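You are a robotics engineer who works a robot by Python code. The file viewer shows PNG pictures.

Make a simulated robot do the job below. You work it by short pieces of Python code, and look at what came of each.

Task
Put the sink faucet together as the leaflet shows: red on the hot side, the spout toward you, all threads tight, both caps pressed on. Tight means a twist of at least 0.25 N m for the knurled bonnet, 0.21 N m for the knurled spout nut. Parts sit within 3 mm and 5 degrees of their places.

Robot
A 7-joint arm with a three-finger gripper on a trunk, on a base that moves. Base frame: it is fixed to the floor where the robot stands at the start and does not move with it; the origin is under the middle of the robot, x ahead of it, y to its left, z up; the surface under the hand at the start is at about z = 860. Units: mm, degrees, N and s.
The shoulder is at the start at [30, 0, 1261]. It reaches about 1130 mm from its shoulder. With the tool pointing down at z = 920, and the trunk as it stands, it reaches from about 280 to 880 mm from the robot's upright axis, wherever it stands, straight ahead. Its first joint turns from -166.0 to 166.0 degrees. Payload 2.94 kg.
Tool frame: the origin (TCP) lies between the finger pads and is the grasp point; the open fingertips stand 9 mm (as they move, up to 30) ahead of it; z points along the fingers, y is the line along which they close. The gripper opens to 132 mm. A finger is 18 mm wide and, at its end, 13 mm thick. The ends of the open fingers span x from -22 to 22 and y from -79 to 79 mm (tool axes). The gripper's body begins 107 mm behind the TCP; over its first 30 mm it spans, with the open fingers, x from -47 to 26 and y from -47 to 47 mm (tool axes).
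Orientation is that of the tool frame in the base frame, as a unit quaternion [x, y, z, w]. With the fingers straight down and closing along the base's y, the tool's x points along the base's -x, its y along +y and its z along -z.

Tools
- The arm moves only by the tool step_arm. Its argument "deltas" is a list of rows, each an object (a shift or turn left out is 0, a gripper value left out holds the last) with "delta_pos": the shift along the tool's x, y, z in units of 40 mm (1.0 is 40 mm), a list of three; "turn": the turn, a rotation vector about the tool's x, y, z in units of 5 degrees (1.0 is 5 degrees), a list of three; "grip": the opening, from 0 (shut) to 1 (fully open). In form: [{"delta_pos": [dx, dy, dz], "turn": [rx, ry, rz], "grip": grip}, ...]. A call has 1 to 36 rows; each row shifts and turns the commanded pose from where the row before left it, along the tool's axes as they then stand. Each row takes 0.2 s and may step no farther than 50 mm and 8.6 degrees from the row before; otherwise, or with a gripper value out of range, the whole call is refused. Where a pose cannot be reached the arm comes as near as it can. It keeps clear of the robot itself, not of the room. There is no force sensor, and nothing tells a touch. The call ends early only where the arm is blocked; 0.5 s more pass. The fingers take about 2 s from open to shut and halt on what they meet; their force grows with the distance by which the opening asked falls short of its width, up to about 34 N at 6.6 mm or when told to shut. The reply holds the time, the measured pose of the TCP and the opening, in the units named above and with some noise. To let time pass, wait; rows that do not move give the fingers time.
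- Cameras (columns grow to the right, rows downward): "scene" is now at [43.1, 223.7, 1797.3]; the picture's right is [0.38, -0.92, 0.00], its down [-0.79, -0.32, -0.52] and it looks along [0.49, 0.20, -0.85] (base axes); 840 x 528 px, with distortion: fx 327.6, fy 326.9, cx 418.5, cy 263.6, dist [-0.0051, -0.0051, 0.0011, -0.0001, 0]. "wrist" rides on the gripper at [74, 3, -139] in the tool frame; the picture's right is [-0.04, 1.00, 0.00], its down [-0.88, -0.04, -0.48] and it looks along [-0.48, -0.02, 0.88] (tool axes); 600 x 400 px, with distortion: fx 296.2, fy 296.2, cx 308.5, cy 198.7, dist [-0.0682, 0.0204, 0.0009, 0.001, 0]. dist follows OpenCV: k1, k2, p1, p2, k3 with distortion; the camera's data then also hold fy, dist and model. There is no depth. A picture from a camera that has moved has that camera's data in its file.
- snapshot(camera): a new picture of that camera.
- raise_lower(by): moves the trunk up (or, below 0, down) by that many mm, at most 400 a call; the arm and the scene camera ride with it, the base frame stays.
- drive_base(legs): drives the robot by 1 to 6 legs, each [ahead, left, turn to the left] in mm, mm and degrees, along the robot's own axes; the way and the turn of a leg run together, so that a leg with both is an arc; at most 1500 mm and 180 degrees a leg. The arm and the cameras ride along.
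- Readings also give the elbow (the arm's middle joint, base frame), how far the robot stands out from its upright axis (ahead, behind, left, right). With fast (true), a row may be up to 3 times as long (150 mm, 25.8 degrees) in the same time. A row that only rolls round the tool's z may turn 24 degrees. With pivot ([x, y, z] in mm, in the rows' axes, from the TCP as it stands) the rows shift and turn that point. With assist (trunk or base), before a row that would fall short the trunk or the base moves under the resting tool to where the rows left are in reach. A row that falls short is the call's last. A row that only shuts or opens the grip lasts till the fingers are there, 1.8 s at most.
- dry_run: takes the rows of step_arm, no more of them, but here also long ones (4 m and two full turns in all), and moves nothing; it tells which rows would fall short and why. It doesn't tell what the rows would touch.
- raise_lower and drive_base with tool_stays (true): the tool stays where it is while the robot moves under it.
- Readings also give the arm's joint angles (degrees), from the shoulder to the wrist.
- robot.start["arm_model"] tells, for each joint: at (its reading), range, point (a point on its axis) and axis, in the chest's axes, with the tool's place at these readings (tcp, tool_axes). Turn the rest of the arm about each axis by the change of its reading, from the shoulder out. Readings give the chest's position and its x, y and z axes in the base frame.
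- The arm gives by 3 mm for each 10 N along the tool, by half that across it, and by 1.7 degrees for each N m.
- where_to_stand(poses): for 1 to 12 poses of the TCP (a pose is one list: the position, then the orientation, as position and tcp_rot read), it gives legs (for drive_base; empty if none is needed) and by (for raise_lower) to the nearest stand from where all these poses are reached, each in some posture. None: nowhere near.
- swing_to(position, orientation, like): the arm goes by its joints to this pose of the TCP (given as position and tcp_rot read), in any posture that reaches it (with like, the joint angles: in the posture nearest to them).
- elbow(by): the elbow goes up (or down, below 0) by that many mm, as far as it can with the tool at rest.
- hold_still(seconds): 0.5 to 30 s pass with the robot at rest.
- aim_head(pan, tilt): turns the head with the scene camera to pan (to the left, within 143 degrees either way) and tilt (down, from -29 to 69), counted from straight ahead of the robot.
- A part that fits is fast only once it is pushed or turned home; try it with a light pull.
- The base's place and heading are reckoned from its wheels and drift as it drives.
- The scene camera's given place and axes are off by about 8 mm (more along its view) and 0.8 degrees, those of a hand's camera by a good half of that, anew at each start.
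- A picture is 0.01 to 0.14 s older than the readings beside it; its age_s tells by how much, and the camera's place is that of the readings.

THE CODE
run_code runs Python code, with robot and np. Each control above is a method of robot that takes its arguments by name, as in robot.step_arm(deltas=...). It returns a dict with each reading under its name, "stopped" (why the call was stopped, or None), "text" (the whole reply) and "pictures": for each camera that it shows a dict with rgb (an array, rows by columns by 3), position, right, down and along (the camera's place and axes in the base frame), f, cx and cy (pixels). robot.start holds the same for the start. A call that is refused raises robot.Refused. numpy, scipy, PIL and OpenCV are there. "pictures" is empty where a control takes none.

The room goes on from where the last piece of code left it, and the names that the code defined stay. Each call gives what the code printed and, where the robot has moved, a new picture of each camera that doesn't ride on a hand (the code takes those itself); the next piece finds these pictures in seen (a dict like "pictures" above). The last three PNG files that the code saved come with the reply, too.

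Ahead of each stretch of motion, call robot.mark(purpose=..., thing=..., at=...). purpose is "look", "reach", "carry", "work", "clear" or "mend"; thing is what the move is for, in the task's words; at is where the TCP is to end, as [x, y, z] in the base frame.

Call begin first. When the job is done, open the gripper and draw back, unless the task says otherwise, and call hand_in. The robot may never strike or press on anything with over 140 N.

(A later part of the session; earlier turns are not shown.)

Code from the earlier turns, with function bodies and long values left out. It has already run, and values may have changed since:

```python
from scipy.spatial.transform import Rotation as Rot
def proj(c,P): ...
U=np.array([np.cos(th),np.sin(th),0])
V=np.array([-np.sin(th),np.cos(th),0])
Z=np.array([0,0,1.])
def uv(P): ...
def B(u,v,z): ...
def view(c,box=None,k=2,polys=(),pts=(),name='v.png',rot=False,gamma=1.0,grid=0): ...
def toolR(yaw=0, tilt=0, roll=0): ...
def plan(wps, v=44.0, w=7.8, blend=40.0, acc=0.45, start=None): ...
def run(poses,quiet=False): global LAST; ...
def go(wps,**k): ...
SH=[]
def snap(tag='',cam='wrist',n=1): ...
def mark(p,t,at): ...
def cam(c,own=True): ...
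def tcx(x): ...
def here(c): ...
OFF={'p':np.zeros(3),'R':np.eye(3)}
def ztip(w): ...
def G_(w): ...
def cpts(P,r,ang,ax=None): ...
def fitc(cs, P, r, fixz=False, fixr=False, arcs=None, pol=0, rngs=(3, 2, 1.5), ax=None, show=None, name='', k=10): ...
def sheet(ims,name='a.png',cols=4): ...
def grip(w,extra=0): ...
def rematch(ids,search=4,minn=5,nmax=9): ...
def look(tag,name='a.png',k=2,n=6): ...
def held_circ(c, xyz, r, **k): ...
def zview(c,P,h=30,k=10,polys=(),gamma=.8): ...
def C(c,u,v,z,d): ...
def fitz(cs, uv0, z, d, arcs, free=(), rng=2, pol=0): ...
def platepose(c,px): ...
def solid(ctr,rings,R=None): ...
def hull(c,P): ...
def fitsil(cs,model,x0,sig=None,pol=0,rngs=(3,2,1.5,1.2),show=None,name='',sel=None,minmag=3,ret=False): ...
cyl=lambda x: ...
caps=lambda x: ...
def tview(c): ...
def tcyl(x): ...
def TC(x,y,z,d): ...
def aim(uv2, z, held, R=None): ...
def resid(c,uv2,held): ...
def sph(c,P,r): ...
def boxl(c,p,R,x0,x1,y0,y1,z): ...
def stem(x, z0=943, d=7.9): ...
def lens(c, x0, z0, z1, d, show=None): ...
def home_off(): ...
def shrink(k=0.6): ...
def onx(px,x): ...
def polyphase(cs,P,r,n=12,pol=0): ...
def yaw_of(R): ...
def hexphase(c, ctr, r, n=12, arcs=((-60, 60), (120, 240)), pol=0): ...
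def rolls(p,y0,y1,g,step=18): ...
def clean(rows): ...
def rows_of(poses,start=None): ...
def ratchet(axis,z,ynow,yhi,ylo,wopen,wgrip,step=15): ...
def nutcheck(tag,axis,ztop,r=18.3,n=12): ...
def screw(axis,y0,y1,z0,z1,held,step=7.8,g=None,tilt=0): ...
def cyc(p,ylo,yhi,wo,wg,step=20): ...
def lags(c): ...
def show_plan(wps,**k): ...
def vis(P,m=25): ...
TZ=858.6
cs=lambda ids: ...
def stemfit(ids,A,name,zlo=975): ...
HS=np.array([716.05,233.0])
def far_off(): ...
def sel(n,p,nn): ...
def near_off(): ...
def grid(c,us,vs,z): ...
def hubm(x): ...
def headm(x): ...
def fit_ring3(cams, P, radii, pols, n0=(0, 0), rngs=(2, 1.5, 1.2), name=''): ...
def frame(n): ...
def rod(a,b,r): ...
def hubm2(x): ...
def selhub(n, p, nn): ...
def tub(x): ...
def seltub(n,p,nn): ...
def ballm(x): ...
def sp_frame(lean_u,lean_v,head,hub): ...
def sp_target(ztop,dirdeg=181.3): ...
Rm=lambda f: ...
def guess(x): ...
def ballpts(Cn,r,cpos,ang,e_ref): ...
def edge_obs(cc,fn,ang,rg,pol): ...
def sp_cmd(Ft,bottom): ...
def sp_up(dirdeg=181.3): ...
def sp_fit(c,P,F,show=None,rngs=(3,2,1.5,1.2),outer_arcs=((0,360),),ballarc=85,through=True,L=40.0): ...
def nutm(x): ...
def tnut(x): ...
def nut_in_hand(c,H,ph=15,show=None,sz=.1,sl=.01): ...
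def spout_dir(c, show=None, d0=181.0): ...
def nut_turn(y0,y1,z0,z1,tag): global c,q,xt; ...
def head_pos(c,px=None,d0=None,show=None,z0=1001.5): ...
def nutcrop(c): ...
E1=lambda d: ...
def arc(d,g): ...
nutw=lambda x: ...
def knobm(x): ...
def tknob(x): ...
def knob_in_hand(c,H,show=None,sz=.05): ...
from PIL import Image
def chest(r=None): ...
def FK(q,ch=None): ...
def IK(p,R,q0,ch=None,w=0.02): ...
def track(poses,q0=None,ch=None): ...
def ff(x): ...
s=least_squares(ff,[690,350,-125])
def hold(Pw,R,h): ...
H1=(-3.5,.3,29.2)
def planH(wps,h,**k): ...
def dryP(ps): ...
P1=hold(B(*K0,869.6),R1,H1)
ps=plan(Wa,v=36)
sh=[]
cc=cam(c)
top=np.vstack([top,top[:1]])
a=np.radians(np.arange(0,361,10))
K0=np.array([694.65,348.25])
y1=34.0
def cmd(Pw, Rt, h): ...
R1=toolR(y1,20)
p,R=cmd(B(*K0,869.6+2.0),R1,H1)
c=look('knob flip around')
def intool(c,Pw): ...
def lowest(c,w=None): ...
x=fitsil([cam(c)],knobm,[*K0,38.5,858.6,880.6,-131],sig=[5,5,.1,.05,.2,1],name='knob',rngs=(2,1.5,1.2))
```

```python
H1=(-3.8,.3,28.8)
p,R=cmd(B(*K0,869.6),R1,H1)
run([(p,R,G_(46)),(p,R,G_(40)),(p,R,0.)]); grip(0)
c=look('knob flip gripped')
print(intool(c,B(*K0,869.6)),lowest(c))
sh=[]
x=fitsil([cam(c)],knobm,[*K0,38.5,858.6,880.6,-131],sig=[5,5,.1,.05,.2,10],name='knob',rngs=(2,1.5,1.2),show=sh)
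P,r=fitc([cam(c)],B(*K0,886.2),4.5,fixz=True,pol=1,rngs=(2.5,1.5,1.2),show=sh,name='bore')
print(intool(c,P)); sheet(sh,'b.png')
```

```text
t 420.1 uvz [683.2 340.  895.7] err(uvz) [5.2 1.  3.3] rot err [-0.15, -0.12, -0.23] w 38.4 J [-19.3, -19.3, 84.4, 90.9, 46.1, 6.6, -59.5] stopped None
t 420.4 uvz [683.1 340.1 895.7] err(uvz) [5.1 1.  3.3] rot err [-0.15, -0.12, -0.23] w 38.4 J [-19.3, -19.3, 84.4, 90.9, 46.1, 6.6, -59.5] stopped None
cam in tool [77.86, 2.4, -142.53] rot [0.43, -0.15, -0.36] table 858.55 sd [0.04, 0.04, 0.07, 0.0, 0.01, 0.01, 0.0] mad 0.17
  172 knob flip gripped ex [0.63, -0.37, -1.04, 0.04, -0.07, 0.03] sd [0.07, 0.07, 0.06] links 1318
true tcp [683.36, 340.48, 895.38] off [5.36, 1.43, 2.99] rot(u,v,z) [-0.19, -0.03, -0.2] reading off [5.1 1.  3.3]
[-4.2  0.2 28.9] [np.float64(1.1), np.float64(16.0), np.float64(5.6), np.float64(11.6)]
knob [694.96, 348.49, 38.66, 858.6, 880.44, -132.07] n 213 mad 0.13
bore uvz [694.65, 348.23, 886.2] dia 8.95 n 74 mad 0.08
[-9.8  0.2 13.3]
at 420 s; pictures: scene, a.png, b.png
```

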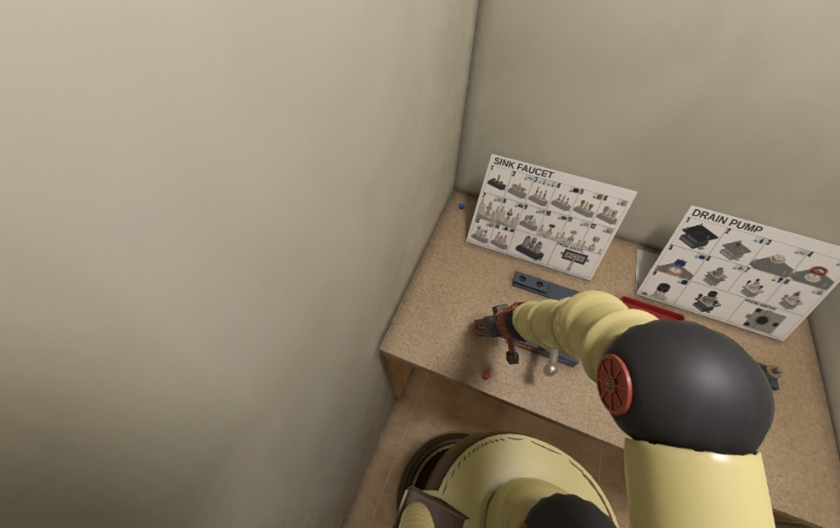

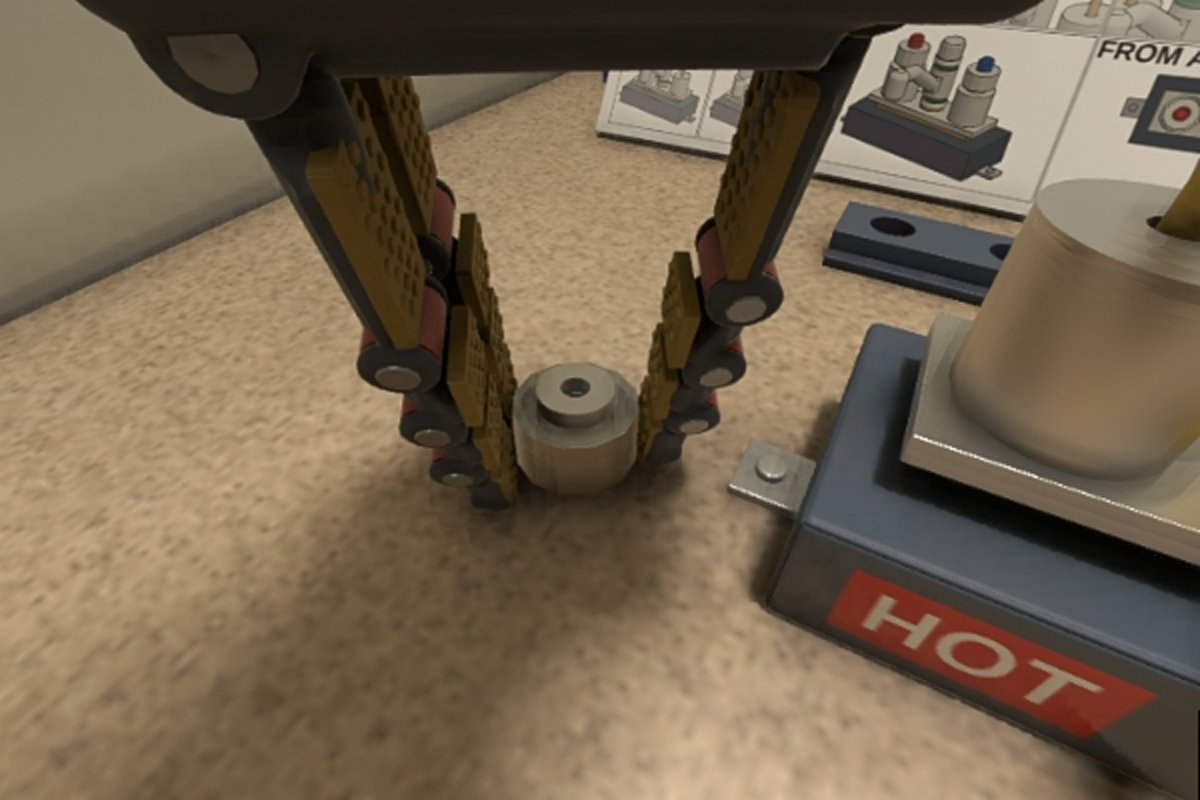

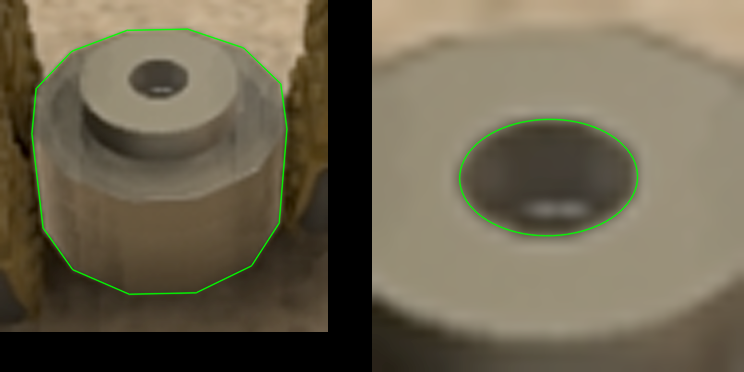

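```python
H1=np.array([-4.2,.2,28.9]); K1=np.array([693,360.])
OFF['R']=np.eye(3); o=OFF['p'].copy()
R2=toolR(23,-70)
ps=planH([(B(694.5,350,890)-o,toolR(31,15),0.),(B(694,354,898)-o,toolR(24,-10),0.),(B(*K1,895)-o,toolR(23,-58),0.),(B(*K1,886.5)-o,R2,0.)],H1,v=14,w=6,blend=8)
print([round(q[2],6) for q in ps]); dryP(ps)
mark('mend','dropped knob',hold(B(*K1,877.8),R2,H1))
run(ps)
c=look('knob on side above')
p,R=here(c); print(uv(p+R@H1),lowest(c),c['J'])
```

```text
[np.float64(0.0), np.float64(0.0), np.float64(0.0), np.float64(0.0), np.float64(0.0), np.float64(0.0), np.float64(0.0), np.float64(0.0), np.float64(0.0), np.float64(0.0), np.float64(0.0), np.float64(0.0), np.float64(0.0), np.float64(0.0), np.float64(0.0), np.float64(0.0), np.float64(0.0), np.float64(0.0)]
18 rows; every row is in reach
t 425.0 uvz [715.6 369.8 899.6] err(uvz) [4.2 1.3 2.3] rot err [-0.18, -0.03, -0.42] w 38.4 J [-23.4, 79.0, 1.7, 61.8, 0.9, 107.2, 0.7] stopped None
cam in tool [77.85, 2.4, -142.55] rot [0.43, -0.15, -0.35] table 858.55 sd [0.04, 0.04, 0.07, 0.0, 0.01, 0.01, 0.0] mad 0.17
  173 knob on side above ex [0.88, 1.05, -0.31, -0.05, -0.11, -0.02] sd [0.1, 0.06, 0.05] links 692
true tcp [717.65, 370.21, 899.33] off [6.25, 1.77, 1.98] rot(u,v,z) [-0.25, 0.03, -0.44] reading off [4.2 1.3 2.3]
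[693.8 360.5 885.6] [np.float64(51.1), np.float64(9.8), np.float64(39.1), np.float64(22.1)] [-23.4, 79.0, 1.7, 61.8, 0.9, 107.2, 0.7]
at 425 s; pictures: scene, a.png
```

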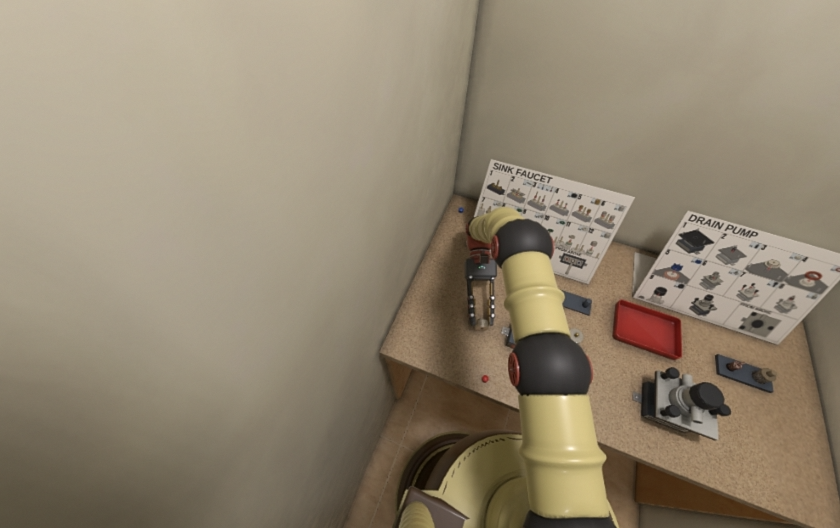

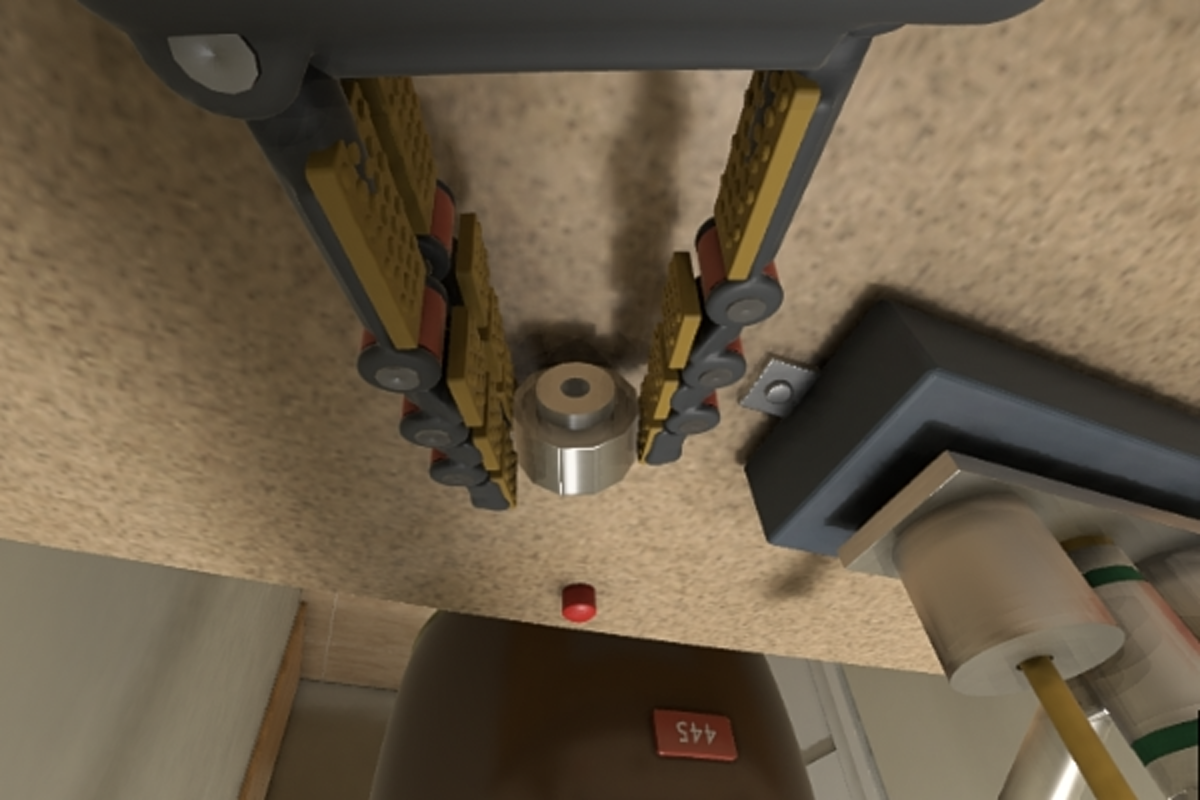

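```python
p,R=cmd(B(693.8,360.5,877.5),R2,H1)
go([(p,R,0.)],v=4)
c=look('knob on side down',name=None); pp,RR=here(c); print(uv(pp+RR@H1),lowest(c))
zc=(pp+RR@H1)[2]
if zc<878.5:
    grip(56)
    c=look('knob on side released')
```

```text
t 426.0 uvz [717.3 370.8 893.2] err(uvz) [6.  2.2 3.9] rot err [-0.07, 0.07, -0.24] w 38.4 J [-23.6, 79.9, 1.7, 60.9, 0.6, 107.0, 0.1] stopped None
cam in tool [77.84, 2.4, -142.55] rot [0.43, -0.15, -0.35] table 858.55 sd [0.04, 0.04, 0.07, 0.0, 0.01, 0.01, 0.0] mad 0.17
  174 knob on side down ex [1.02, 0.91, -1.13, -0.02, -0.07, -0.01] sd [0.1, 0.06, 0.05] links 763
true tcp [718.57, 370.85, 892.02] off [7.26, 2.26, 2.68] rot(u,v,z) [-0.09, 0.02, -0.32] reading off [6.  2.2 3.9]
[694.8 361.  878.2] [np.float64(43.8), np.float64(2.5), np.float64(31.5), np.float64(14.6)]
t 427.2 uvz [716.4 369.8 892.5] err(uvz) [5.1 1.2 3.2] rot err [-0.11, 0.05, -0.47] w 55.0 J [-23.6, 80.0, 1.7, 60.9, 0.7, 107.1, 0.2] stopped None
cam in tool [77.83, 2.4, -142.56] rot [0.43, -0.16, -0.35] table 858.55 sd [0.04, 0.04, 0.07, 0.0, 0.01, 0.01, 0.0] mad 0.17
  175 knob on side released ex [0.97, 1.43, -0.74, -0.05, -0.05, 0.07] sd [0.09, 0.06, 0.05] links 995
true tcp [717.87, 371.16, 891.17] off [6.56, 2.57, 1.83] rot(u,v,z) [-0.14, 0.14, -0.35] reading off [5.1 1.2 3.2]
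at 427 s; pictures: scene, a.png
```

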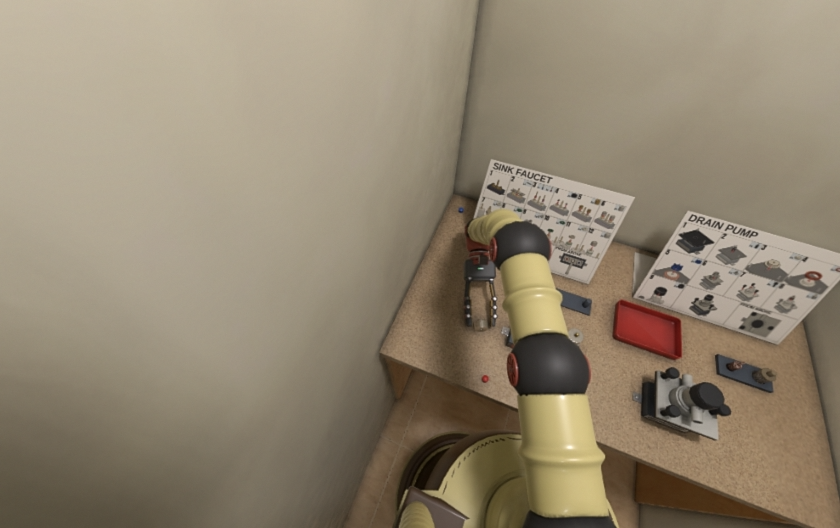

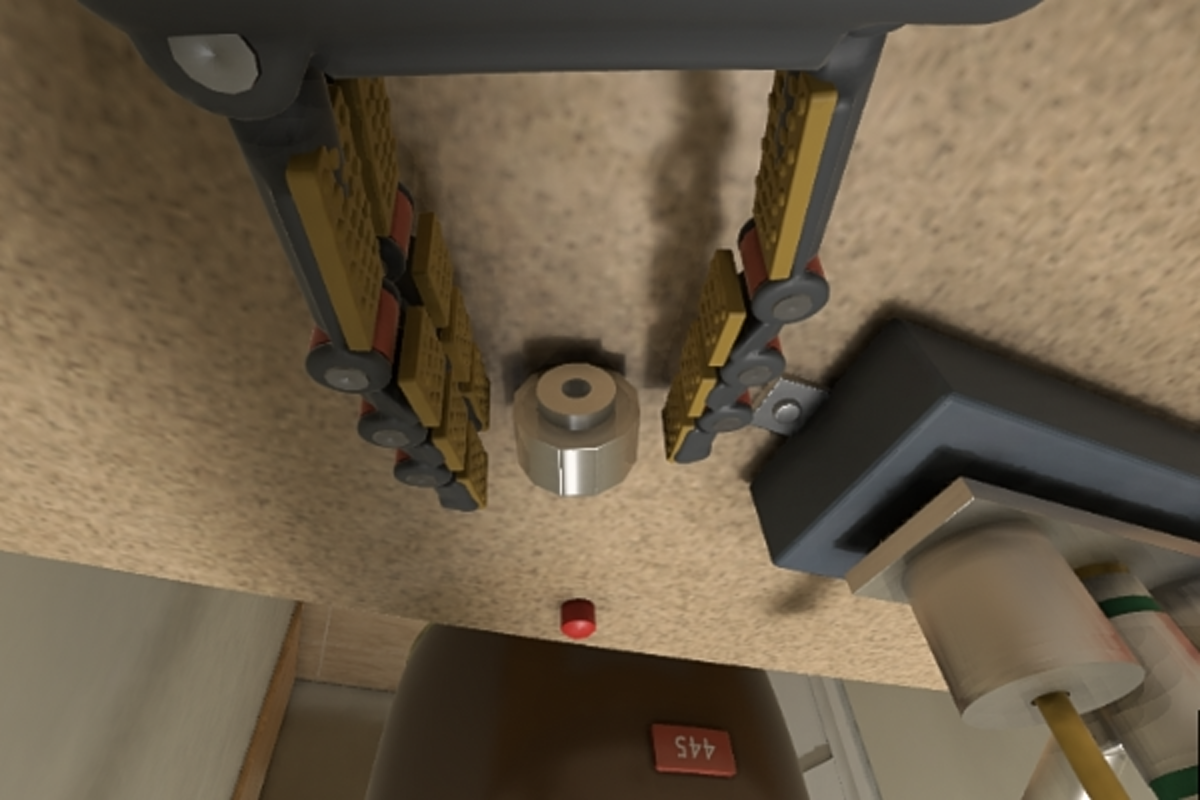

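```python
def kframe(az,el):
    a,e=np.radians([az,el]); h=np.cos(a)*U+np.sin(a)*V; s_=-np.sin(a)*U+np.cos(a)*V
    ax=np.cos(e)*h+np.sin(e)*Z; return ax,s_,np.cross(ax,s_)
def kbody(Pc,ax,e1,e2,ph=15,fl=38.45):
    a=np.radians(ph+30*np.arange(12)); R_=fl/2/np.cos(np.pi/12)
    return np.vstack([cpts(Pc+ax*h,R_-d,a,(e1,e2)) for h,d in((-11,.5),(-10.5,0),(10.5,0),(11,.5))])
def kside(x):
    ax,e1,e2=kframe(x[3],x[4]); return kbody(B(*x[:3]),ax,e1,e2,x[5])
sh=[]
xs=fitsil([cam(c)],kside,[694.8,361,877.8,23,0,15],sig=[5,5,.05,5,.2,.5],name='side',rngs=(2,1.5,1.2),show=sh)
ax,e1,e2=kframe(xs[3],0)
P,r=fitc([cam(c)],B(*xs[:3])+ax*16.6,4.5,fixz=True,pol=1,rngs=(2.5,1.5,1.2),ax=(e1,e2),show=sh,name='bore'); print(uv(P-ax*16.6))
sheet(sh,'b.png')
K1=xs[:2].copy(); y2=23.0
o=B(5.8,1.9,2.5)-B(0,0,0)
H2=np.array([3,.3,24.]); R3=toolR(y2,45)
# swing about the knob, the held point going from H1 to H2
ps=planH([(B(*K1,886)-o,toolR(y2,-55),G_(58)),(B(*K1,889)-o,toolR(y2,0),None),(B(*K1,887)-o,toolR(y2,35),None),(B(*K1,883.5)-o,R3,G_(54))],H1,v=10,w=7,blend=3)
n=len(ps); ps=[(p+R@(H1-H2)*min(1,(i+1)/(n*.8)),R,g) for i,(p,R,g) in enumerate(ps)]
for (P,R,g),(q,e) in zip(ps,track(ps)):
    low=min((P+o+R@np.array([sx,25,30]))[2] for sx in(22,-22))-TZ
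    print(np.round(uv(P+o)).tolist(),round(low,1),np.round(R.T@(B(*K1,877.8)-P-o),1).tolist(),np.round(q).tolist(),'cam',np.round(uv(P+o+R@np.array([103,0,-122]))).tolist())
dryP(ps)
```

```text
side [694.73, 361.35, 878.43, 22.95, 0.01, 15.0] n 212 mad 0.11
bore uvz [709.97, 367.7, 878.43] dia 8.89 n 74 mad 0.04
[694.7 361.2 878.4]
[717.0, 370.0, 894.0] 3.7 [-5.9, 0.4, 28.2] [-24.0, 77.0, 3.0, 64.0, 1.0, 103.0, 0.0] cam [782.0, 398.0, 1037.0]
[715.0, 370.0, 900.0] 7.2 [-8.0, 0.3, 30.3] [-24.0, 72.0, 4.0, 70.0, 1.0, 95.0, 0.0] cam [767.0, 392.0, 1049.0]
[714.0, 369.0, 905.0] 10.7 [-9.4, 0.2, 32.7] [-24.0, 66.0, 6.0, 76.0, 1.0, 87.0, 1.0] cam [748.0, 384.0, 1060.0]
[712.0, 368.0, 907.0] 11.7 [-8.5, 0.2, 33.4] [-24.0, 60.0, 7.0, 81.0, 1.0, 78.0, 1.0] cam [729.0, 376.0, 1065.0]
[710.0, 367.0, 909.0] 13.0 [-7.5, 0.2, 34.1] [-24.0, 55.0, 9.0, 87.0, 1.0, 69.0, 1.0] cam [709.0, 367.0, 1068.0]
[707.0, 366.0, 910.0] 14.6 [-6.3, 0.2, 34.7] [-24.0, 50.0, 10.0, 92.0, 1.0, 60.0, 1.0] cam [689.0, 359.0, 1069.0]
[705.0, 365.0, 912.0] 16.4 [-5.0, 0.2, 35.3] [-24.0, 45.0, 12.0, 98.0, 1.0, 51.0, 1.0] cam [670.0, 350.0, 1067.0]
[703.0, 364.0, 913.0] 18.5 [-3.6, 0.3, 35.8] [-24.0, 40.0, 14.0, 103.0, 0.0, 42.0, 1.0] cam [650.0, 342.0, 1062.0]
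[700.0, 363.0, 913.0] 20.8 [-2.0, 0.3, 36.1] [-24.0, 36.0, 16.0, 108.0, 0.0, 32.0, 1.0] cam [632.0, 334.0, 1055.0]
[698.0, 362.0, 914.0] 23.2 [-0.2, 0.3, 36.1] [-24.0, 33.0, 18.0, 112.0, 0.0, 23.0, 1.0] cam [614.0, 327.0, 1045.0]
[696.0, 361.0, 914.0] 24.6 [1.5, 0.3, 35.9] [-24.0, 29.0, 20.0, 117.0, -0.0, 12.0, 2.0] cam [598.0, 320.0, 1033.0]
[693.0, 360.0, 913.0] 21.8 [3.3, 0.3, 35.3] [-24.0, 25.0, 26.0, 118.0, -6.0, 2.0, 8.0] cam [583.0, 314.0, 1019.0]
[691.0, 359.0, 912.0] 19.1 [5.0, 0.3, 34.5] [-24.0, 23.0, 28.0, 122.0, 3.0, -9.0, -2.0] cam [570.0, 308.0, 1003.0]
[689.0, 359.0, 911.0] 16.5 [6.5, 0.3, 33.4] [-25.0, 22.0, 32.0, 124.0, 2.0, -20.0, -0.0] cam [559.0, 303.0, 986.0]
[687.0, 358.0, 910.0] 14.3 [7.6, 0.3, 32.4] [-25.0, 21.0, 36.0, 126.0, 2.0, -32.0, 0.0] cam [549.0, 299.0, 967.0]
[684.0, 357.0, 908.0] 12.2 [8.2, 0.3, 31.3] [-25.0, 22.0, 40.0, 126.0, 2.0, -44.0, 0.0] cam [542.0, 296.0, 947.0]
[682.0, 356.0, 904.0] 8.8 [7.5, 0.3, 29.0] [-25.0, 23.0, 45.0, 125.0, 2.0, -55.0, 1.0] cam [537.0, 294.0, 926.0]
[681.0, 355.0, 903.0] 7.2 [7.0, 0.3, 28.0] [-25.0, 24.0, 47.0, 124.0, 2.0, -61.0, 1.0] cam [535.0, 293.0, 916.0]
18 rows; every row is in reach
at 427 s; pictures: scene, b.png
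```

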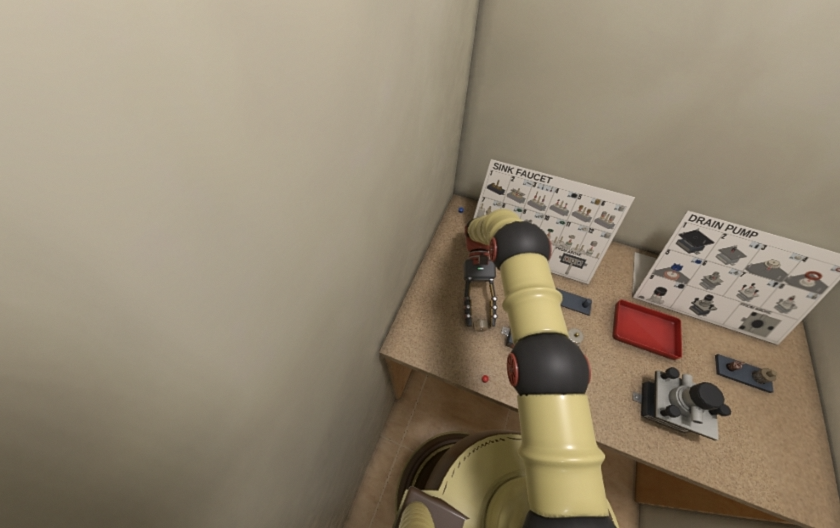

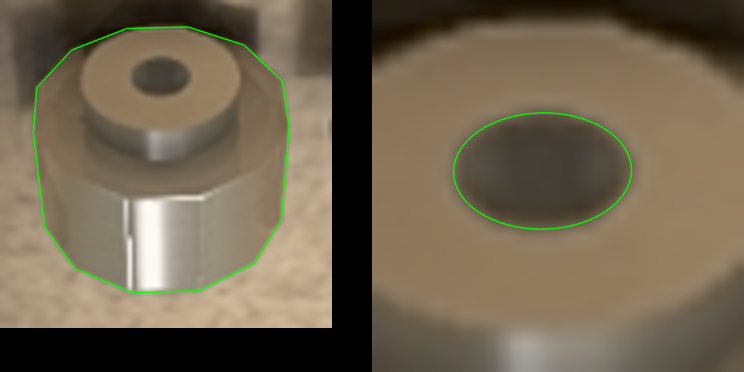

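```python
mark('mend','dropped knob',hold(B(*K1,877.8),R3,H2))
run(ps)
c=look('knob side regrasp'); print(c['J'],lowest(c))
sh=[]
xs=fitsil(cs([175,c['id']]),kside,[694.3,361.1,877.8,23,0,15],sig=[5,5,.5,5,.5,.5],name='side',rngs=(2,1.5,1.2),show=sh)
ax,e1,e2=kframe(xs[3],0)
P,r=fitc([cam(c)],B(*xs[:3])-ax*11,4.5,fixz=True,pol=0,rngs=(2.5,1.5,1.2),ax=(e1,e2),show=sh,name='bore'); print(uv(P+ax*11))
print(intool(c,B(*xs[:3]))); sheet(sh,'b.png')
```

```text
t 431.8 uvz [679.9 354.8 904. ] err(uvz) [4.5 1.4 3.9] rot err [-0.34, -0.17, -0.21] w 54.5 J [-25.0, 22.1, 43.5, 127.4, 2.1, -58.0, 0.3] stopped None
cam in tool [77.84, 2.4, -142.57] rot [0.43, -0.16, -0.35] table 858.55 sd [0.04, 0.04, 0.07, 0.0, 0.01, 0.01, 0.0] mad 0.17
  176 knob side regrasp ex [-0.26, -0.87, -0.95, 0.1, -0.02, 0.07] sd [0.06, 0.07, 0.05] links 680
true tcp [679.3, 354.02, 903.07] off [3.92, 0.64, 2.98] rot(u,v,z) [-0.27, 0.0, -0.12] reading off [4.5 1.4 3.9]
[-25.0, 22.1, 43.5, 127.4, 2.1, -58.0, 0.3] [np.float64(7.9), np.float64(39.0), np.float64(17.3), np.float64(30.0)]
side [694.1, 361.04, 877.78, 22.9, 1.06, 15.01] n 426 mad 0.13
bore uvz [684.62, 356.95, 877.78] dia 8.97 n 72 mad 0.09
[694.7 361.2 877.8]
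[ 6.2  0.8 29.5]
at 432 s; pictures: scene, a.png, b.png
```

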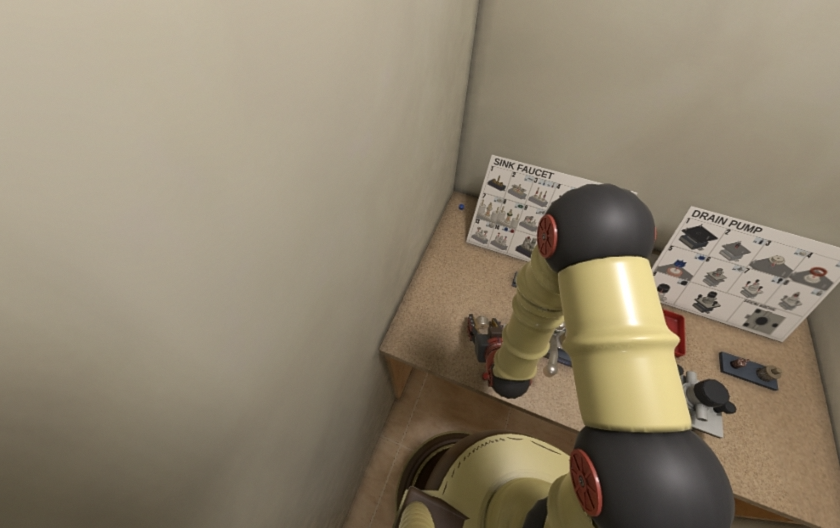

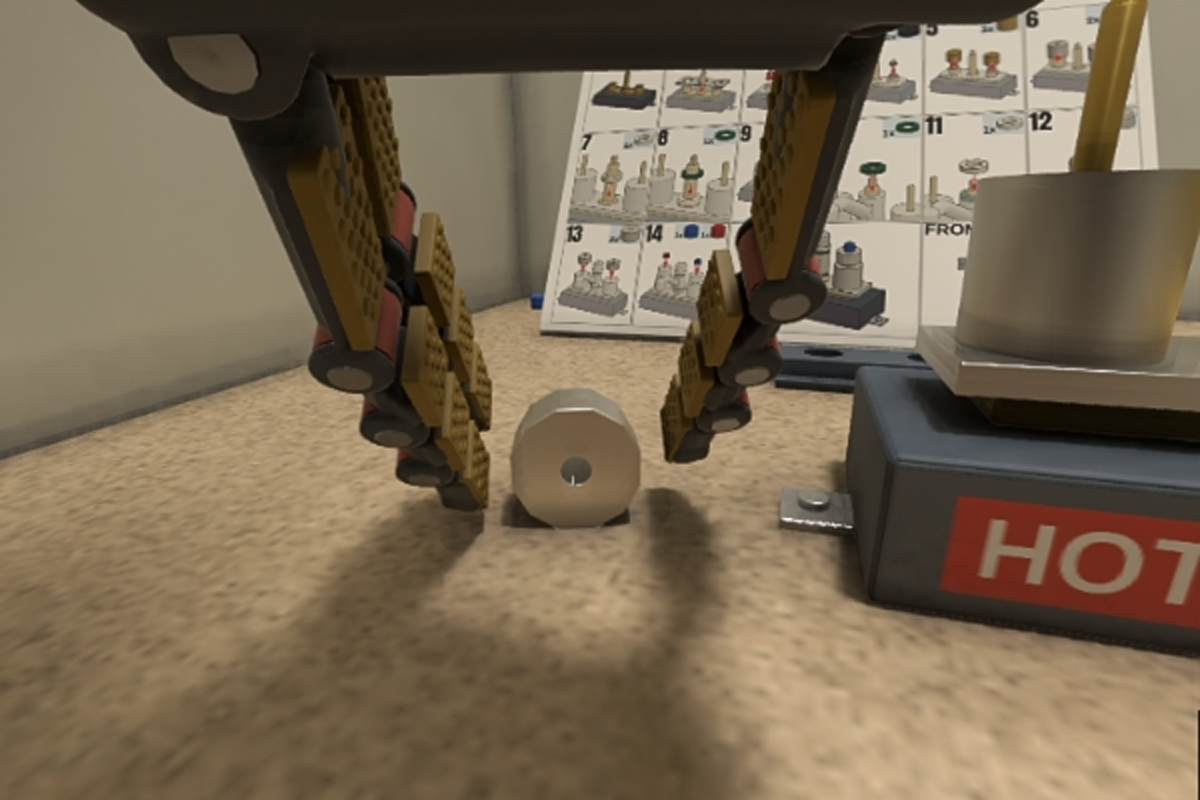

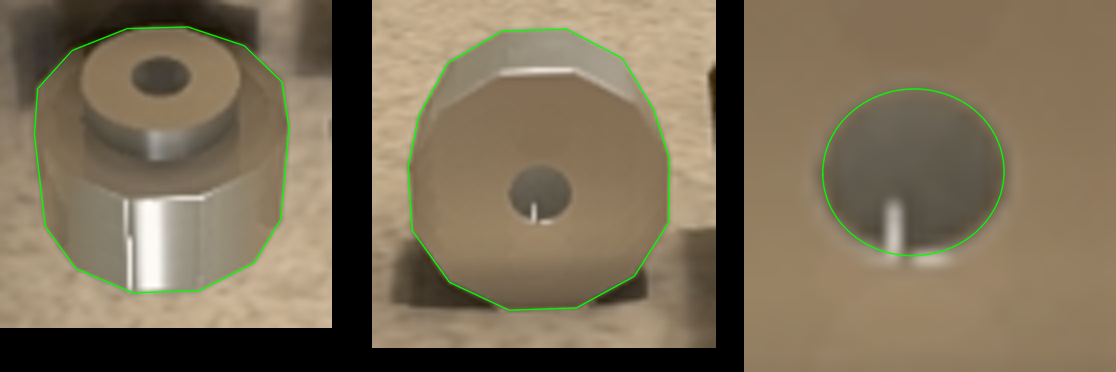

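```python
Kc=B(694.3,361.1,877.75); H2=np.array([2.2,.3,24.6]); R3=toolR(22.9,45)
p,R=cmd(Kc,R3,H2)
ps=plan([(p,R,G_(45))],v=5); run(ps+[(p,R,G_(40)),(p,R,0.)],quiet=True); grip(0)
c=look('knob side gripped'); print(c['J'],lowest(c))
sh=[]
xs=fitsil([cam(c)],kside,[*uv(Kc),23,0,15],sig=[5,5,.5,5,.5,.5],name='side',rngs=(2,1.5,1.2),show=sh)
ax,e1,e2=kframe(22.9,0)
P,r=fitc([cam(c)],Kc-ax*11,4.5,fixz=True,pol=0,rngs=(2.5,1.5,1.2),ax=(e1,e2),show=sh,name='bore'); print(uv(P+ax*11))
print(intool(c,B(*xs[:3])),intool(c,Kc)); sheet(sh,'b.png')
```

```text
t 434.0 uvz [679.8 355.8 897.5] err(uvz) [3.9 1.8 3.8] rot err [0.02, -0.12, -0.24] w 38.5 J [-24.9, 23.0, 44.2, 126.4, 1.6, -58.9, 0.8] stopped None
cam in tool [77.84, 2.4, -142.57] rot [0.43, -0.16, -0.35] table 858.55 sd [0.04, 0.04, 0.07, 0.0, 0.01, 0.01, 0.0] mad 0.17
  177 knob side gripped ex [0.1, -0.54, -0.51, -0.01, 0.02, 0.05] sd [0.06, 0.07, 0.05] links 621
true tcp [679.68, 355.07, 896.95] off [3.77, 1.05, 3.22] rot(u,v,z) [-0.09, -0.03, -0.12] reading off [3.9 1.8 3.8]
[-24.9, 23.0, 44.2, 126.4, 1.6, -58.9, 0.8] [np.float64(1.6), np.float64(32.8), np.float64(10.7), np.float64(23.5)]
side [693.11, 360.9, 878.12, 23.01, 0.03, 14.99] n 223 mad 0.11
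bore uvz [684.19, 357.09, 877.75] dia 8.91 n 74 mad 0.16
[694.3 361.4 877.7]
[ 3.   0.1 23.7] [ 2.4 -0.2 24.8]
at 434 s; pictures: scene, a.png, b.png
```

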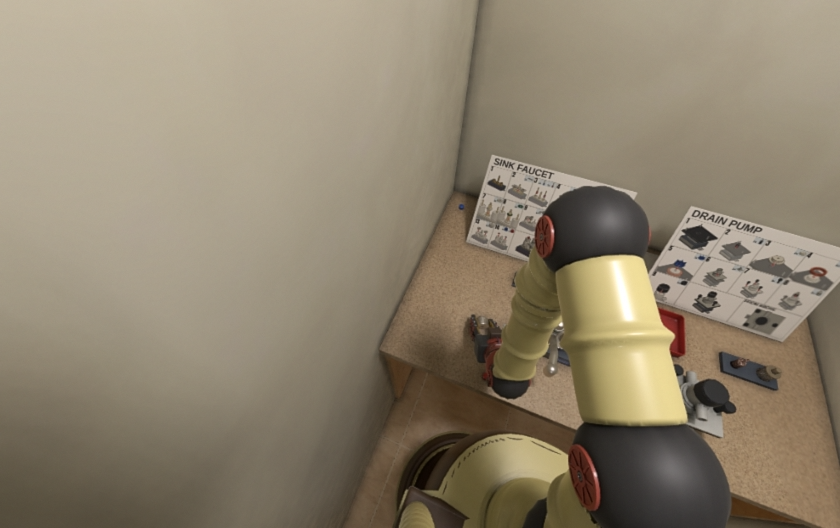

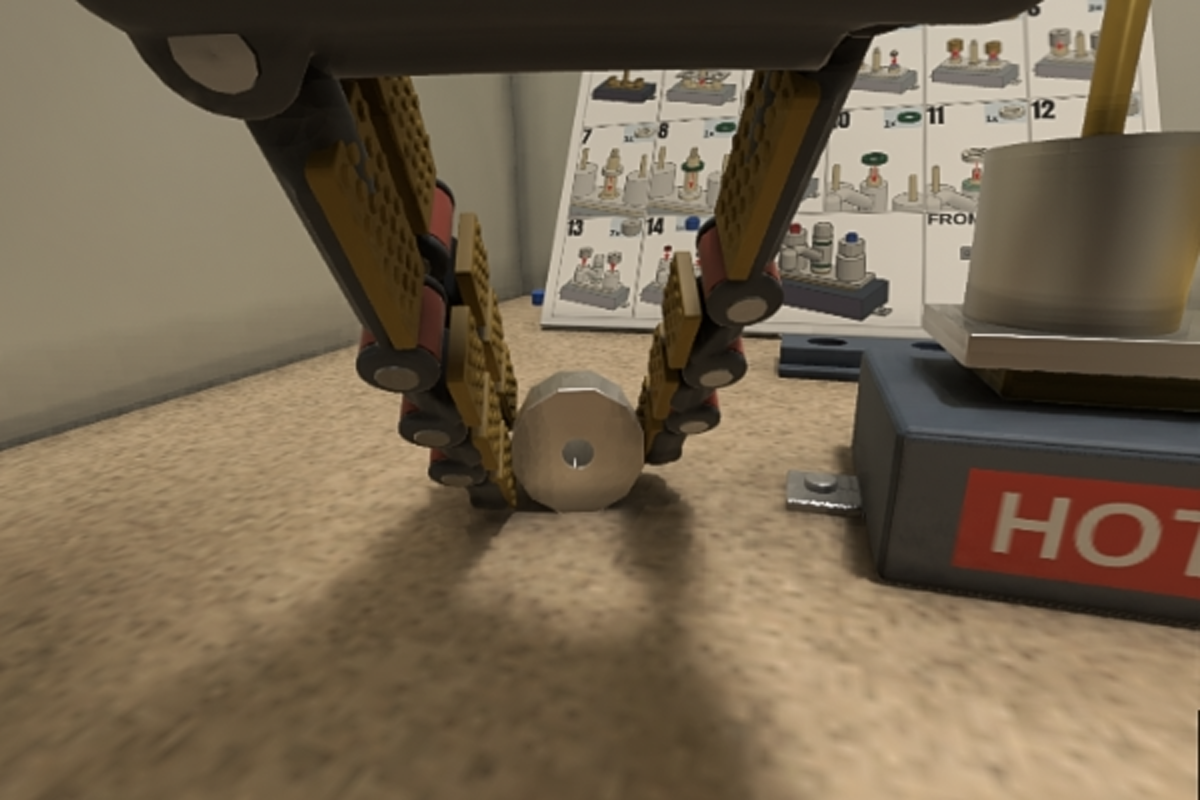

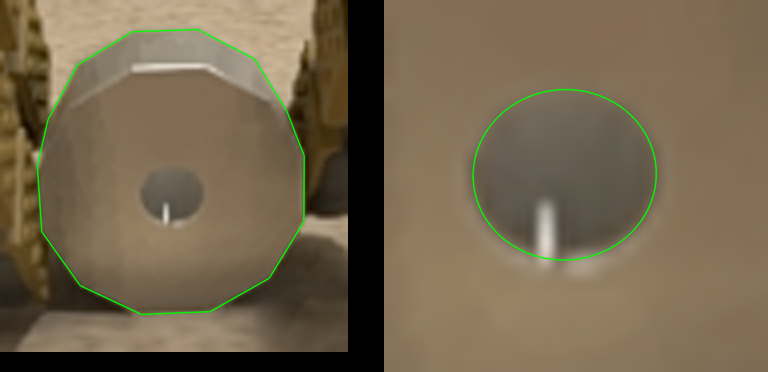

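```python
pp,RR=here(c); axt=RR.T@ax; H2=np.array([2.45,.1,24.6]); HB=H2+16.6*axt; print(axt,HB)
def upright(R,a):
    w=R@a; r=np.cross(w,-Z); s_=np.linalg.norm(r)
    return Rot.from_rotvec(r/max(s_,1e-9)*np.arcsin(s_)).as_matrix()@R
R4=upright(toolR(55,-45),axt); print(np.round(R4@axt,3))
o0=OFF['p'].copy(); o=B(5.4,2.0,2.3)-B(0,0,0)
ps=planH([(B(694.5,361,900)-o0,toolR(23.3,41),0.),(B(697,360,960)-o0,toolR(23.5,0),0.),(B(704,335,1020)-o,toolR(33,-25),0.),(B(713,265,1036)-o,toolR(51,-42),0.),(B(*HS[:2],1030)-o,R4,0.),(B(*HS[:2],1018)-o,R4,0.,8)],H2,v=22,w=6,blend=20)
for (P,R,g),(q,e) in zip(ps,track(ps)):
    low=min((P+o+R@np.array([sx,25,30]))[2] for sx in(22,-22))
    print(np.round(uv(P+o+R@H2)).tolist(),round(low,1),np.round(q).tolist(),round(e,1),g)
dryP(ps)
```

```text
[-0.7  0.   0.7] [-9.3  0.1 36.4]
[-0. -0. -1.]
[696.0, 362.0, 887.0] 869.3 [-25.0, 22.0, 43.0, 127.0, 2.0, -55.0, 1.0] 0.0 0.0
[696.0, 362.0, 902.0] 885.3 [-25.0, 19.0, 38.0, 129.0, 2.0, -46.0, 0.0] 0.0 0.0
[697.0, 362.0, 910.0] 895.2 [-25.0, 17.0, 34.0, 130.0, 2.0, -34.0, -0.0] 0.0 0.0
[697.0, 362.0, 919.0] 905.2 [-25.0, 16.0, 30.0, 129.0, 2.0, -23.0, -0.0] 0.0 0.0
[697.0, 361.0, 928.0] 915.3 [-24.0, 16.0, 26.0, 128.0, 2.0, -12.0, -1.0] 0.0 0.0
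[698.0, 361.0, 936.0] 925.6 [-24.0, 20.0, 18.0, 129.0, 9.0, -2.0, -8.0] 0.0 0.0
[698.0, 361.0, 945.0] 936.0 [-24.0, 21.0, 16.0, 126.0, -1.0, 8.0, 2.0] 0.0 0.0
[698.0, 360.0, 953.0] 946.4 [-24.0, 22.0, 13.0, 122.0, -0.0, 18.0, 1.0] 0.0 0.0
[699.0, 358.0, 963.0] 957.0 [-24.0, 24.0, 11.0, 119.0, -0.0, 27.0, 0.0] 0.0 0.0
[700.0, 353.0, 977.0] 968.2 [-24.0, 26.0, 10.0, 115.0, -1.0, 36.0, -1.0] 0.0 0.0
[701.0, 348.0, 990.0] 979.3 [-23.0, 28.0, 8.0, 112.0, -2.0, 45.0, -3.0] 0.0 0.0
[703.0, 342.0, 1004.0] 990.6 [-23.0, 30.0, 7.0, 108.0, -3.0, 53.0, -5.0] 0.0 0.0
[704.0, 334.0, 1015.0] 999.7 [-23.0, 33.0, 5.0, 105.0, -4.0, 60.0, -6.0] 0.0 0.0
[706.0, 322.0, 1023.0] 1006.1 [-23.0, 34.0, 5.0, 103.0, -7.0, 66.0, -8.0] 0.0 0.0
[708.0, 306.0, 1027.0] 1008.9 [-23.0, 36.0, 4.0, 101.0, -10.0, 69.0, -11.0] 0.0 0.0
[710.0, 289.0, 1031.0] 1011.5 [-23.0, 38.0, 4.0, 100.0, -14.0, 73.0, -13.0] 0.0 0.0
[712.0, 272.0, 1034.0] 1013.9 [-24.0, 39.0, 4.0, 99.0, -17.0, 76.0, -15.0] 0.0 0.0
[714.0, 253.0, 1034.0] 1013.1 [-23.0, 40.0, 4.0, 99.0, -20.0, 77.0, -17.0] 0.0 0.0
[716.0, 234.0, 1028.0] 1007.3 [-22.0, 40.0, 5.0, 100.0, -23.0, 76.0, -18.0] 0.0 0.0
[716.0, 233.0, 1022.0] 1000.4 [-22.0, 41.0, 5.0, 100.0, -23.0, 76.0, -18.0] 0.0 0.0
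[716.0, 233.0, 1018.0] 996.9 [-22.0, 41.0, 5.0, 100.0, -23.0, 75.0, -18.0] 0.0 0.0
21 rows; every row is in reach
at 434 s; pictures: scene
```

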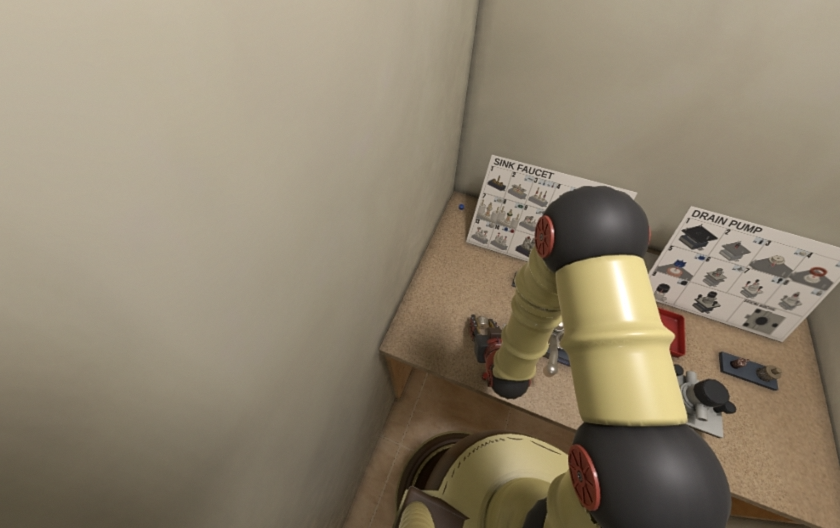

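```python
mark('carry','knob',hold(B(*HS[:2],975.1),R4,H2))
run(ps)
c=look('knob above hot'); print(c['J'])
resid(c,HS[:2],HB); pp,RR=here(c); print('axis',np.round(uv(RR@axt),4))
def bore_in_tool(c,P0,a,show=None):
    e1=np.array([0,1.,0]); e1=e1-a*(e1@a); e1/=np.linalg.norm(e1); e2=np.cross(a,e1)
    return fitc([tview(c)],P0,4.5,fixz=True,pol=0,rngs=(2.5,1.5,1.2),ax=(e1,e2),show=show,name='bore(tool, printed as uv)')[0]
def ktool(x):
    a=Rot.from_rotvec(np.radians([x[3],x[4],0])).apply(axt); e1=np.array([0,1.,0]); e1=e1-a*(e1@a); e1/=np.linalg.norm(e1)
    return kbody(np.array(x[:3]),a,e1,np.cross(a,e1),x[5])
sh=[]
for i in (177,c['id']):
    print(np.round(bore_in_tool(SH[i],H2-11*axt,axt,sh),2)); fitsil([tview(SH[i])],ktool,[*H2,0,0,15],sig=[5,5,.3,5,5,5],name='knob in tool',rngs=(2,1.5,1.2),show=sh)
sheet(sh,'b.png')
```

```text
t 438.9 uvz [ 726.2  248.4 1035.3] err(uvz) [4.5 1.8 3.9] rot err [0.15, -0.07, -0.27] w 38.5 J [-22.2, 39.4, 10.2, 97.2, -23.2, 74.1, -17.7] stopped None
cam in tool [77.83, 2.41, -142.57] rot [0.43, -0.16, -0.34] table 858.55 sd [0.04, 0.04, 0.07, 0.0, 0.01, 0.01, 0.0] mad 0.17
  178 knob above hot ex [0.01, 0.69, -0.92, -0.05, -0.05, -0.01] sd [0.1, 0.08, 0.06] links 2565
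true tcp [726.27, 249.35, 1034.27] off [4.58, 2.76, 2.87] rot(u,v,z) [-0.02, -0.12, -0.25] reading off [4.5 1.8 3.9]
[-22.2, 39.4, 10.2, 97.2, -23.2, 74.1, -17.7]
held point at [715.23, 233.79, 1001.96] miss [-0.82, 0.79]
axis [ 0. -0. -1.]
bore(tool, printed as uv) uvz [8.71, -5.31, 16.81] dia 8.9 n 74 mad 0.16
[10.2  0.1 16.8]
knob in tool [3.03, 0.1, 23.56, -0.06, 0.09, 14.96] n 223 mad 0.11
bore(tool, printed as uv) uvz [6.28, -3.61, 16.81] dia 9.32 n 50 mad 0.17
[ 7.2  0.2 16.8]
knob in tool [-0.83, -0.05, 29.08, 2.37, 8.99, 13.61] n 153 mad 0.27
at 439 s; pictures: scene, a.png, b.png
```

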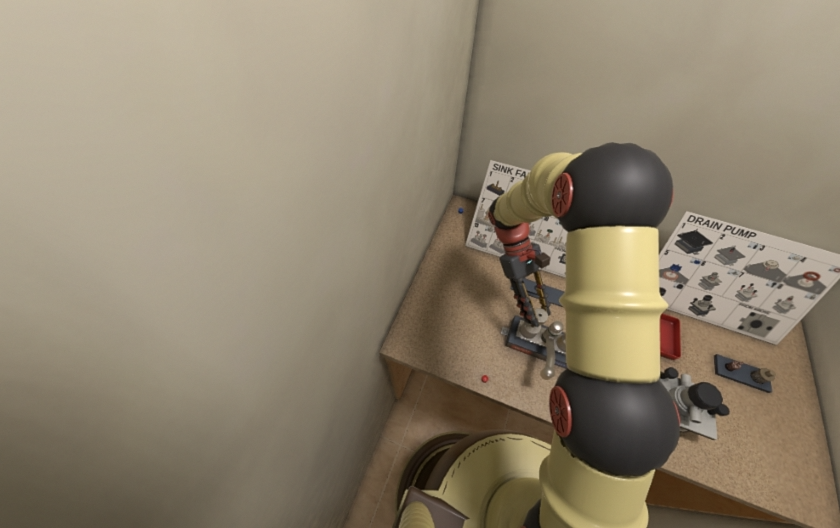

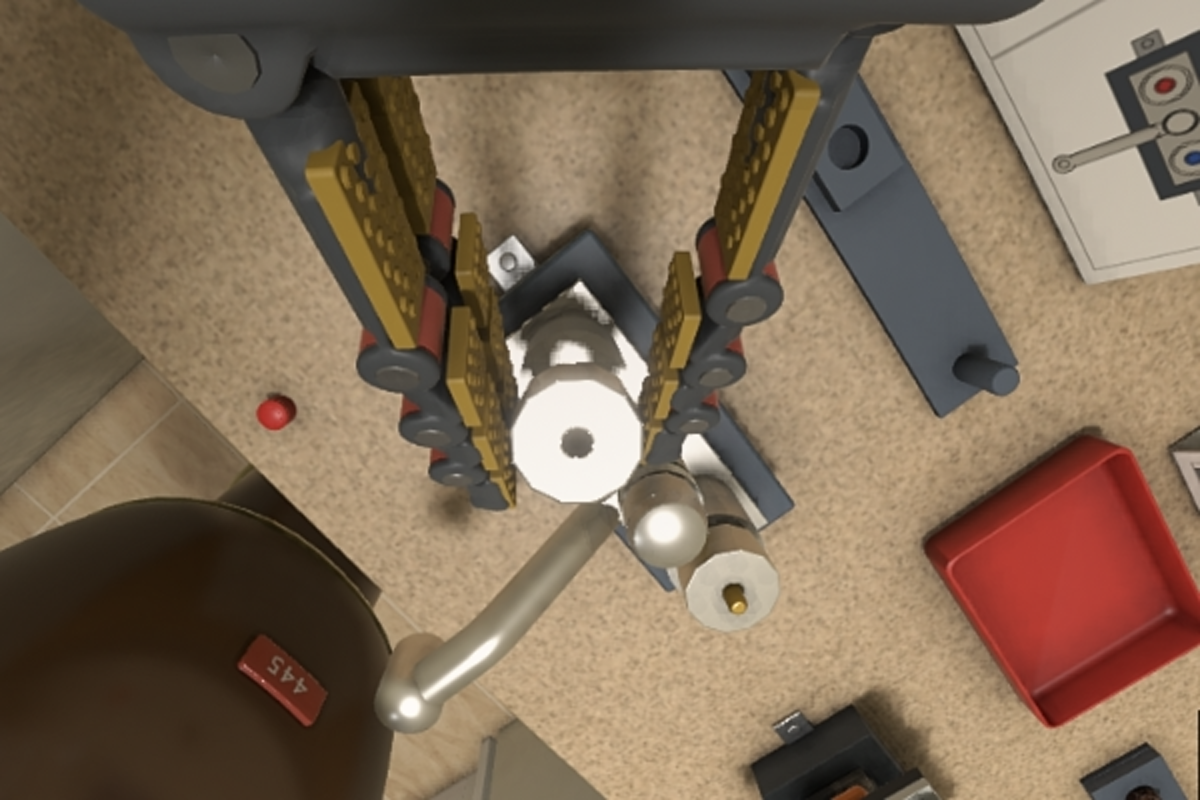

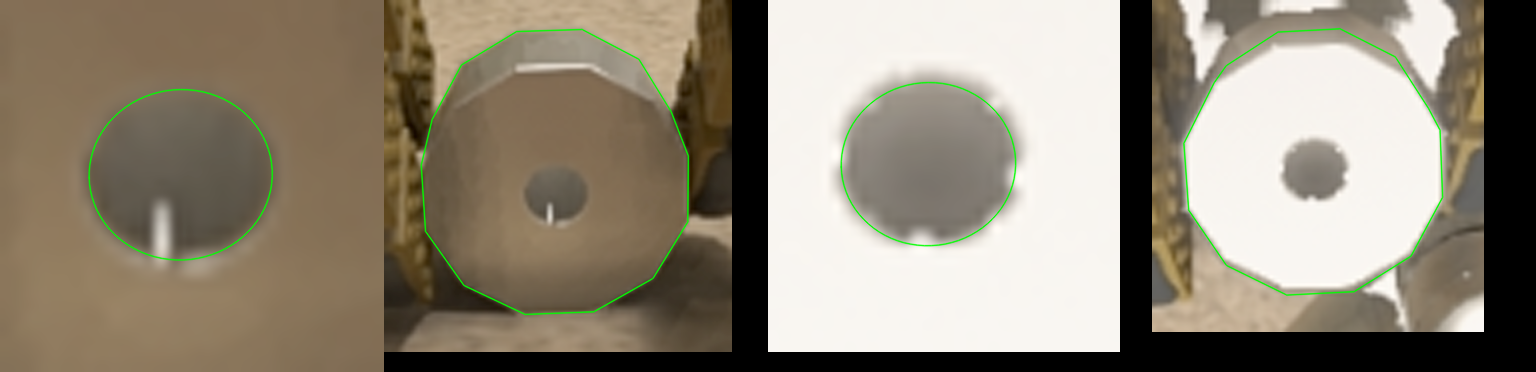

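```python
c2=snap('knob above hot again',n=4); c2['skip']=True
def kpose(x):
    a=Rot.from_rotvec(np.radians([x[3],x[4],0])).apply(axt); e1=np.array([0,1.,0]); e1=e1-a*(e1@a); e1/=np.linalg.norm(e1)
    return np.array(x[:3]),a,e1,np.cross(a,e1)
def kring(x,h,fl):
    P,a,e1,e2=kpose(x); return cpts(P+a*h,fl/2/np.cos(np.pi/12),np.radians(x[5]+30*np.arange(13)),(e1,e2))
ims=[]
for cc_ in (SH[177],SH[178],c2):
    t=tview(cc_); x=[*H2,0,0,15]
    ims.append(view(t,(270,135,350,225),8,[proj(t,kring(x,-11,38.45)),proj(t,kring(x,11,38.45))],name=None,gamma=1.0)[::-1,::-1])
for cc_ in (SH[177],SH[178],c2):
    ims.append(view(tview(cc_),(270,135,350,225),8,name=None,gamma=1.0)[::-1,::-1])
sheet(ims,'a.png',cols=3)
```

```text
at 439 s; pictures: a.png
```

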